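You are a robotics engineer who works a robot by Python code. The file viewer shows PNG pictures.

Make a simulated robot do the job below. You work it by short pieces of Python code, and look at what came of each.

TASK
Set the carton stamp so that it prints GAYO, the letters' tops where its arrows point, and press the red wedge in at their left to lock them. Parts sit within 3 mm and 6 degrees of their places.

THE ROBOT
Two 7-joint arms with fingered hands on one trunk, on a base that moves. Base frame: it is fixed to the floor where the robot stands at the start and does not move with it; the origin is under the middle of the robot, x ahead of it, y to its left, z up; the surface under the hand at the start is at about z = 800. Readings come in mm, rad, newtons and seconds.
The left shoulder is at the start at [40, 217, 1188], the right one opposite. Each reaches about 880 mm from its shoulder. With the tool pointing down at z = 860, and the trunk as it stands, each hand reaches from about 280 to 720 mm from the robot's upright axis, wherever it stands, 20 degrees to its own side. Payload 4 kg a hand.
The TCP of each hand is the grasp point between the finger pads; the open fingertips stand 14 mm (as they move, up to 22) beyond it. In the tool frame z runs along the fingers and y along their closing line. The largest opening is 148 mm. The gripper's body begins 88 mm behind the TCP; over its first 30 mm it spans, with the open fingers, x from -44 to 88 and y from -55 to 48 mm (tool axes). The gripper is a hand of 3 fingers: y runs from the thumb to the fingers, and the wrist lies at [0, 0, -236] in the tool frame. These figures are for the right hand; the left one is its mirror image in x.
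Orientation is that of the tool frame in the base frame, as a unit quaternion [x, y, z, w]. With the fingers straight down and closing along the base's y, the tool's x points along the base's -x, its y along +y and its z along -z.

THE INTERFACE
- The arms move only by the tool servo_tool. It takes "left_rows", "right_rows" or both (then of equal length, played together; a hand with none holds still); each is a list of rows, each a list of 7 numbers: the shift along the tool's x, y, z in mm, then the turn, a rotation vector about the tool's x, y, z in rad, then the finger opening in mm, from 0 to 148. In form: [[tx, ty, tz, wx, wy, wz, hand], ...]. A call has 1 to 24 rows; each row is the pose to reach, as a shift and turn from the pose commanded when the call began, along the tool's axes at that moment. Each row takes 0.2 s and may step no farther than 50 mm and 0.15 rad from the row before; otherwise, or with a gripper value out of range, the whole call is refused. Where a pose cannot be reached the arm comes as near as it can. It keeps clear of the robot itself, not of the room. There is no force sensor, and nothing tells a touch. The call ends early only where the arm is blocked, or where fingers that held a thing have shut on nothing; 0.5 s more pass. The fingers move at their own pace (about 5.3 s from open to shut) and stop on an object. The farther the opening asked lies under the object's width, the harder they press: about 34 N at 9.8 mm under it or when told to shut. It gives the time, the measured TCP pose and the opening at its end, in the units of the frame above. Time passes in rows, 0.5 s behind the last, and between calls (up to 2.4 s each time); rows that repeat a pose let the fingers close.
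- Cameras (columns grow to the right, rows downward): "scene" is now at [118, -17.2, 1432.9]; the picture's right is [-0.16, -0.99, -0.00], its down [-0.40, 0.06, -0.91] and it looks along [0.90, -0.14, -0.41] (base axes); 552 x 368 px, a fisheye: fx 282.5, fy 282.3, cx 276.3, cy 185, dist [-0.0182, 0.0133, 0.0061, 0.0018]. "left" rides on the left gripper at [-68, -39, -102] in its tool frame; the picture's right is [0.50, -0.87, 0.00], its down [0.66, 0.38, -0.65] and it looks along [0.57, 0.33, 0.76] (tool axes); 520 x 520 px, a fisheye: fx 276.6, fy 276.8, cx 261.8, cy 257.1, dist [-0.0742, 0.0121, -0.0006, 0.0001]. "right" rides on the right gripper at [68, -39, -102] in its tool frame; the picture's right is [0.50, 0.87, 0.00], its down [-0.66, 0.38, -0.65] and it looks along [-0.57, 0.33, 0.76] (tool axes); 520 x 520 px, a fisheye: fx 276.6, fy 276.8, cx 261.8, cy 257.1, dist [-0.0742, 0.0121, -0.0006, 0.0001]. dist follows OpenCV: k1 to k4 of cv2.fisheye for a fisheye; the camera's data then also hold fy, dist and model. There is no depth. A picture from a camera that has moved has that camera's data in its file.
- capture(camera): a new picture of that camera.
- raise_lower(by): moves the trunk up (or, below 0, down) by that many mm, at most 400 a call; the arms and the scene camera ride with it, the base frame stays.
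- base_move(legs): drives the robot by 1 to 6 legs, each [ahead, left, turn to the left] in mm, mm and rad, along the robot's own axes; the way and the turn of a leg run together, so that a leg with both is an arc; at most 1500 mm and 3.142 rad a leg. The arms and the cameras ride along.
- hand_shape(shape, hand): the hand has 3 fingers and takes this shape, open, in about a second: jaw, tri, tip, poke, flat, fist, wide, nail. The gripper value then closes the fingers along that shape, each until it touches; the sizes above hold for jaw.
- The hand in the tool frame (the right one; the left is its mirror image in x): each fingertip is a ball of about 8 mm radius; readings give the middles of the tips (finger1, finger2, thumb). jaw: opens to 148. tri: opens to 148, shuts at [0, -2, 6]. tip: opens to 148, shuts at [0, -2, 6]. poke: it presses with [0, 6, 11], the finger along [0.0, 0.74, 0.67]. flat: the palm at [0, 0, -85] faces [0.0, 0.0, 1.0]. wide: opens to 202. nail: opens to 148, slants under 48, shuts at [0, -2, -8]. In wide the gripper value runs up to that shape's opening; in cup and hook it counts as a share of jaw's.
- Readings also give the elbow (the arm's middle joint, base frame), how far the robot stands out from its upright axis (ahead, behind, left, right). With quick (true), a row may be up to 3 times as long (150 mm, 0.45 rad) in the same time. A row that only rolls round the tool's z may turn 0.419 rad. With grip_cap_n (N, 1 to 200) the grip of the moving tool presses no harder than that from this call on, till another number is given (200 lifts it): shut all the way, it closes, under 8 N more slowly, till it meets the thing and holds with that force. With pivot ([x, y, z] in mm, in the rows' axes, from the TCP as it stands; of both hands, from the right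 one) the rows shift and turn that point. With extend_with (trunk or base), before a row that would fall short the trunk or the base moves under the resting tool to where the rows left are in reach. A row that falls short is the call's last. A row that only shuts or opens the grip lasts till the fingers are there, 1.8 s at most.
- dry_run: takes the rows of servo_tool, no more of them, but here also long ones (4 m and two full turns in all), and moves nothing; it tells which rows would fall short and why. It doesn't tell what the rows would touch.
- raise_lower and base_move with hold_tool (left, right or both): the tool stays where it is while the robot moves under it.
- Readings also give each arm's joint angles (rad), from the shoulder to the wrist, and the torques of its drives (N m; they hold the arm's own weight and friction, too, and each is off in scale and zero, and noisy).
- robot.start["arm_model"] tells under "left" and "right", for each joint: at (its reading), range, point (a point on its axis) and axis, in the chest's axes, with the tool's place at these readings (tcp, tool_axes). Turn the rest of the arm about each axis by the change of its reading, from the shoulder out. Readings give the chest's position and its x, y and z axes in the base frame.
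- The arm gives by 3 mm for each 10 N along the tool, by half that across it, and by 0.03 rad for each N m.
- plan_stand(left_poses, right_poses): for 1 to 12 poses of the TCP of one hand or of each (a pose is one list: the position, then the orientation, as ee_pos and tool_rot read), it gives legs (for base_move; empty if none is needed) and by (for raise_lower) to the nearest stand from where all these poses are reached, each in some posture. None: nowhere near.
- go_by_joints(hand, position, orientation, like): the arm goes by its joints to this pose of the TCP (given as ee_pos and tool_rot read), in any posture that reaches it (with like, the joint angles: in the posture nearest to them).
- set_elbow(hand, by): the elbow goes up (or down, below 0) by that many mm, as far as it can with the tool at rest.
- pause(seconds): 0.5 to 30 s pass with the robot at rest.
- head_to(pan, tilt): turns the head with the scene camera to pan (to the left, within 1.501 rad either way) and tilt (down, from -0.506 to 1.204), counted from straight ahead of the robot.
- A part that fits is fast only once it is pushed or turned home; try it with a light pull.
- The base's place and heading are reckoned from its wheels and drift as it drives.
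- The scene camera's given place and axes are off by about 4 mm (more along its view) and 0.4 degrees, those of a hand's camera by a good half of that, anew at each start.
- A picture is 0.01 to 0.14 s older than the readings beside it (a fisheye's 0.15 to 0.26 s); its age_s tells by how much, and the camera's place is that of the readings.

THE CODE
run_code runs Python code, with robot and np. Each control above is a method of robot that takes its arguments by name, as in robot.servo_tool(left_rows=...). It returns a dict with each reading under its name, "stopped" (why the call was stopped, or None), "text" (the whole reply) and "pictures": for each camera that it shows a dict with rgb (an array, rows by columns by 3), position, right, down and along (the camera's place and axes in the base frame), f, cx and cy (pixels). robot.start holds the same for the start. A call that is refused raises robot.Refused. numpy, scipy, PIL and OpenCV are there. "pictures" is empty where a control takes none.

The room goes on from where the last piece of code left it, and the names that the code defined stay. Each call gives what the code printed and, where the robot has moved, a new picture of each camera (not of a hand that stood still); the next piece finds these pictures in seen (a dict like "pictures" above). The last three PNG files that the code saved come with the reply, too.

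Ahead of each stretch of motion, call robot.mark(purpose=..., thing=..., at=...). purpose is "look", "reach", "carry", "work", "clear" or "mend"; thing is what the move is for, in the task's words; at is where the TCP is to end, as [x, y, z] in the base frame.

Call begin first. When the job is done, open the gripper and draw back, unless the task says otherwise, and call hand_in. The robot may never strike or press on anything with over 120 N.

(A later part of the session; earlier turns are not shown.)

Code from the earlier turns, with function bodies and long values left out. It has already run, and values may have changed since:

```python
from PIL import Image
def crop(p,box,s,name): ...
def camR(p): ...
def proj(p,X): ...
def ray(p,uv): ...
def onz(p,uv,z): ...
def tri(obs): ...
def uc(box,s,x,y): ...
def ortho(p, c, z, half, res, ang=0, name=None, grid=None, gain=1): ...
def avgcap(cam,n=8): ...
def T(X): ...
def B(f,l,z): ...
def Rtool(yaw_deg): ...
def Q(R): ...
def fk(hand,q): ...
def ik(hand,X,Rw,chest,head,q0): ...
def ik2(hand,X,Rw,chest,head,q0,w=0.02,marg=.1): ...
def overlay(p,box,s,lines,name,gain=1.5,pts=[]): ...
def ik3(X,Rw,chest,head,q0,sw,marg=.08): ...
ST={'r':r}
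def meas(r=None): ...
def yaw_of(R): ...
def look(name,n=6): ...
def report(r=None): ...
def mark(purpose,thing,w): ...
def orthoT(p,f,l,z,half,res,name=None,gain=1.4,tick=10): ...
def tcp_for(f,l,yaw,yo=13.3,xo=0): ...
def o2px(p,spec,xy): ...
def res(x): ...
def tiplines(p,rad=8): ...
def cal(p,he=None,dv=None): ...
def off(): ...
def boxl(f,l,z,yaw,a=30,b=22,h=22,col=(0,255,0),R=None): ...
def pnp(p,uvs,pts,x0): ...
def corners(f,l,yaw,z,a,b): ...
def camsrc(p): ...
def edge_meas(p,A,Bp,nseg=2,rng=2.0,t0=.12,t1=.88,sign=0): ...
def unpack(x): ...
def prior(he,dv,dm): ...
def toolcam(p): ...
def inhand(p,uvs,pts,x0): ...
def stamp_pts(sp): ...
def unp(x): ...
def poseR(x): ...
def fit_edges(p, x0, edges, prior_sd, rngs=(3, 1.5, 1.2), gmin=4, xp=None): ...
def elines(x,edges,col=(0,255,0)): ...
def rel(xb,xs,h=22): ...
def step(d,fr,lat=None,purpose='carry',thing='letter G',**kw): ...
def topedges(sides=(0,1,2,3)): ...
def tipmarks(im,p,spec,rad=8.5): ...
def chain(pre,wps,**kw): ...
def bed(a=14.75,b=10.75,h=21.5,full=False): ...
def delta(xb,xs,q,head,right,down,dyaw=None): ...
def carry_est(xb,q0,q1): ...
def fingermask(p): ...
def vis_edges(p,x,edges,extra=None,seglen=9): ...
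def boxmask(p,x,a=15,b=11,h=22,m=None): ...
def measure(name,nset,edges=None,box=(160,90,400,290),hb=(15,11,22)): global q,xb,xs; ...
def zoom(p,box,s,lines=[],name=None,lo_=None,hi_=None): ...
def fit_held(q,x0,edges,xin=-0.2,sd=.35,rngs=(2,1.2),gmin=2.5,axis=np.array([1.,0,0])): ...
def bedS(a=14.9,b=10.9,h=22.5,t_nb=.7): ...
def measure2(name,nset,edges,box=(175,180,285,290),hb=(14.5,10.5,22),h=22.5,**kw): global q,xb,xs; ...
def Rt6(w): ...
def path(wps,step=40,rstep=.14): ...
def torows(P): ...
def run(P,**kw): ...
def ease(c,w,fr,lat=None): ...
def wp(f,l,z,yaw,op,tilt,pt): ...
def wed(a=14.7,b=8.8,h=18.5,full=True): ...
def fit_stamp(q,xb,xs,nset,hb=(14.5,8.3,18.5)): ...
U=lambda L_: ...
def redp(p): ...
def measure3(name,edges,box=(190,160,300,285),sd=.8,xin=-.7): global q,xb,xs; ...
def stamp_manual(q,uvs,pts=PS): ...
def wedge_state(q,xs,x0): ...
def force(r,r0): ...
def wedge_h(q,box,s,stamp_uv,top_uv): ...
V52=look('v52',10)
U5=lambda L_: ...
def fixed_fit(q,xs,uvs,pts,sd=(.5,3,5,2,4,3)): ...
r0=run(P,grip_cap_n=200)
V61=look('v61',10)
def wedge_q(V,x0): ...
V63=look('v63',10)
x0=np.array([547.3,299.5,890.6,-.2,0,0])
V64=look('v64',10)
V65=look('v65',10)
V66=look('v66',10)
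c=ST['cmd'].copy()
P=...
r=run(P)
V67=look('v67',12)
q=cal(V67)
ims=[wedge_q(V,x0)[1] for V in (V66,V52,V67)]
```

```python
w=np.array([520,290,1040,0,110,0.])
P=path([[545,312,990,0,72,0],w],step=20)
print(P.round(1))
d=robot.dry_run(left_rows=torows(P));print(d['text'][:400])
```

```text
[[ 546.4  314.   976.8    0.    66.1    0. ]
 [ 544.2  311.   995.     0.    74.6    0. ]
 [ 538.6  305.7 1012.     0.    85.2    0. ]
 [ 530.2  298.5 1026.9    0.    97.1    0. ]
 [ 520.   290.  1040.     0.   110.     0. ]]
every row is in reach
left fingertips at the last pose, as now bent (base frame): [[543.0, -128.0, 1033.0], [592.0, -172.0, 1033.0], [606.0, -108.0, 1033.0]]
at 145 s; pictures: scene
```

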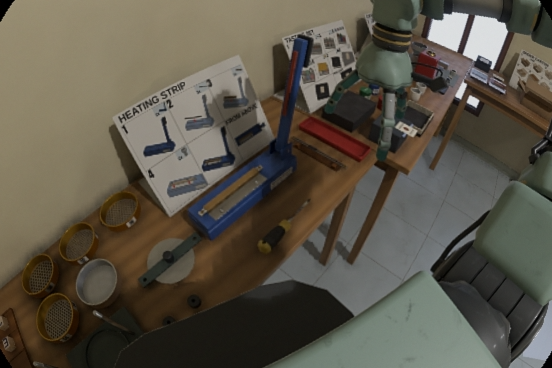

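```python
mark('clear','carton stamp',w)
r=run(P)
V=look('V68');q=cal(V)
orthoT(q,547.3,299.5,904,80,0.2,'a.png')
orthoT(q,547.3,230,880,180,0.45,'b.png')
```

```text
t 146.7 stopped None | cmd [ 520.  290. 1040.    0.  110.    0.] | meas [ 519.9   289.75 1038.8 ] yaw 0.09 tilt [0.13 0.3 ]
 gap 108.8 tips [[-54.8, 30.7, 5.6], [54.2, 31.5, 6.4], [0.1, -63.4, 6.2]]
 q [ 1.59  2.14 -1.26  2.14 -2.27  2.34  1.08] tau [-4.34 -1.41  6.56 -0.71  0.04 -0.01  0.11] elbow [ 257.95  357.28 1195.6 ] chest [ 200.27 -192.78 1189.2 ]
at 147 s; pictures: scene, left, a.png, b.png
```

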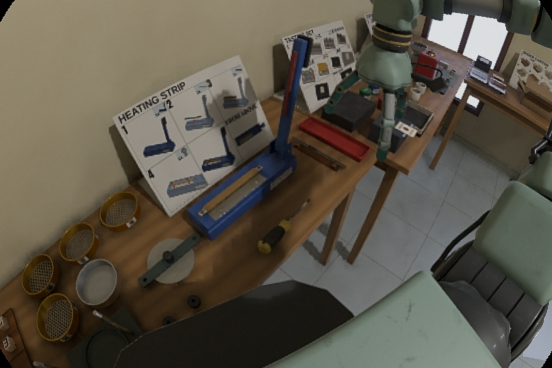

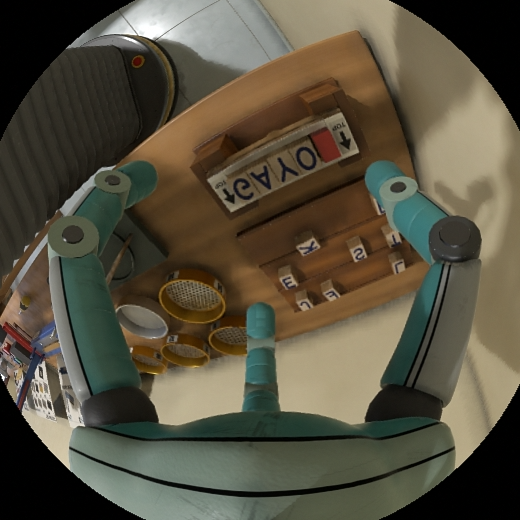

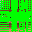

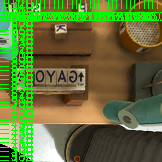

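```python
orthoT(q,547.3,299.5,904,90,5,'a.png')
orthoT(q,600,280,880,170,3,'b.png')
```

```text
at 147 s; pictures: a.png, b.png
```

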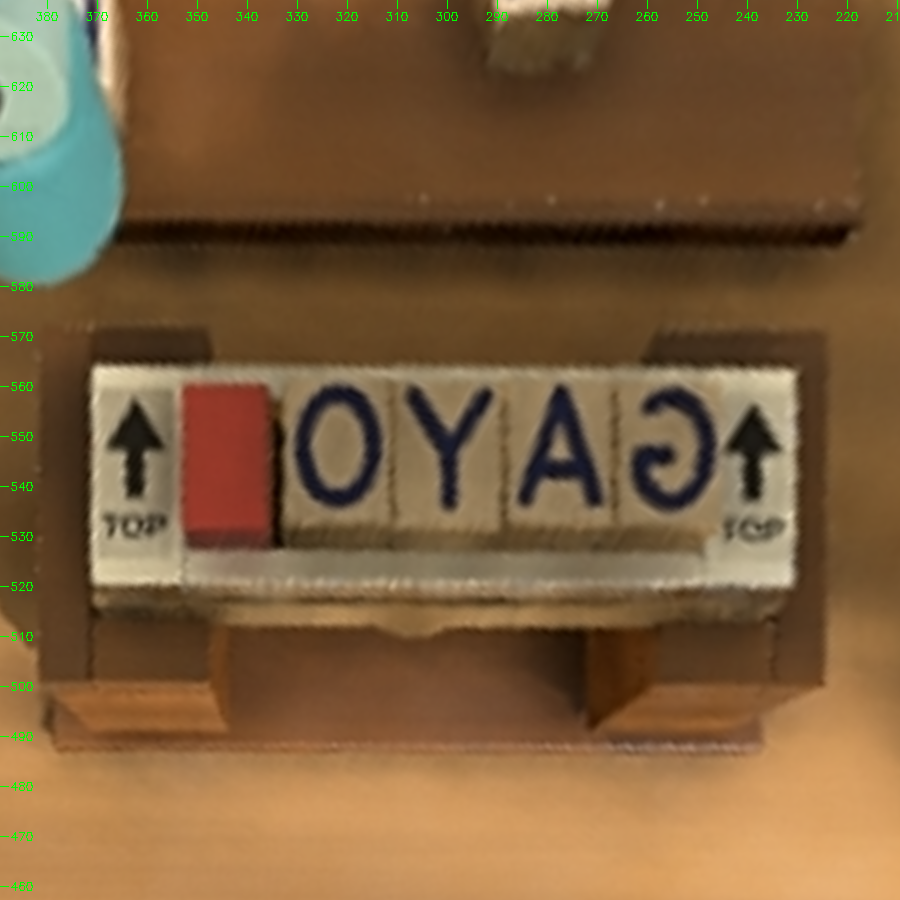

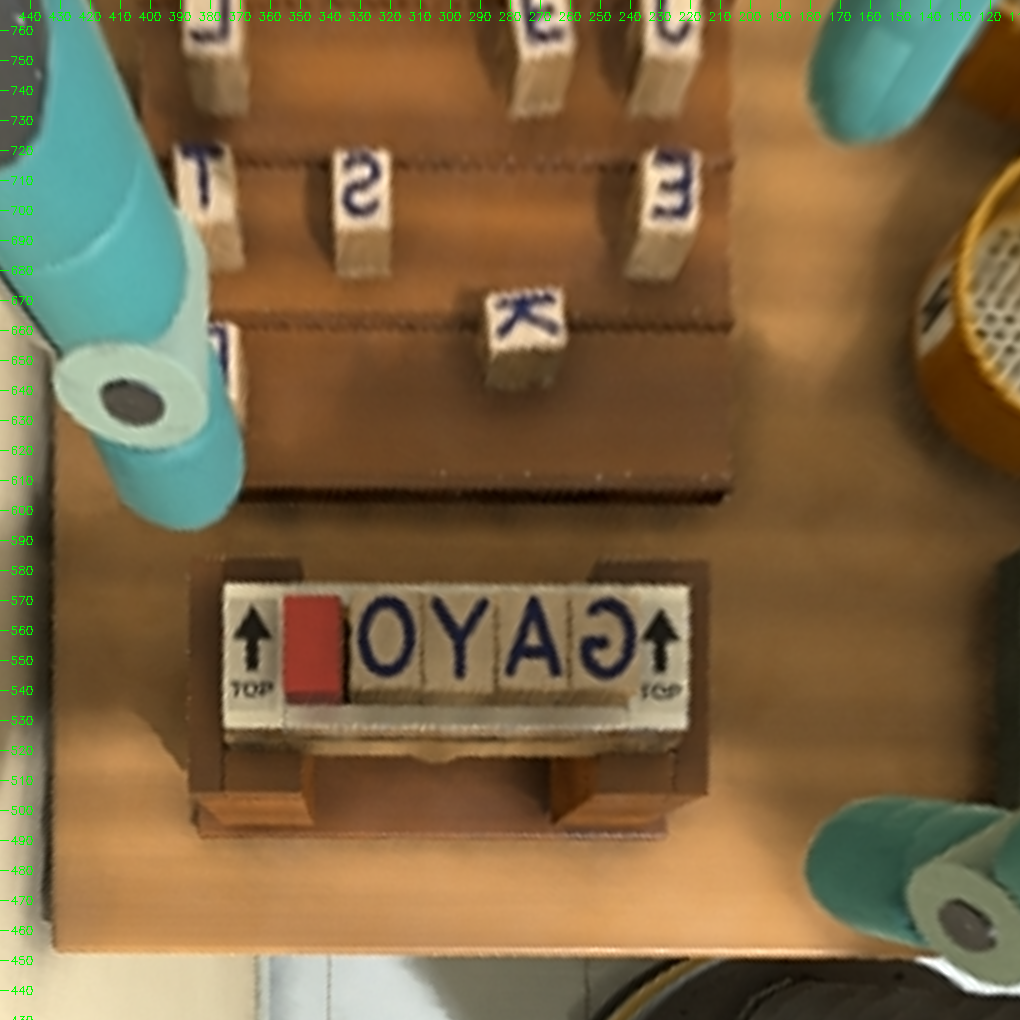

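Request:
hand_in()

```text
Handed in.
```

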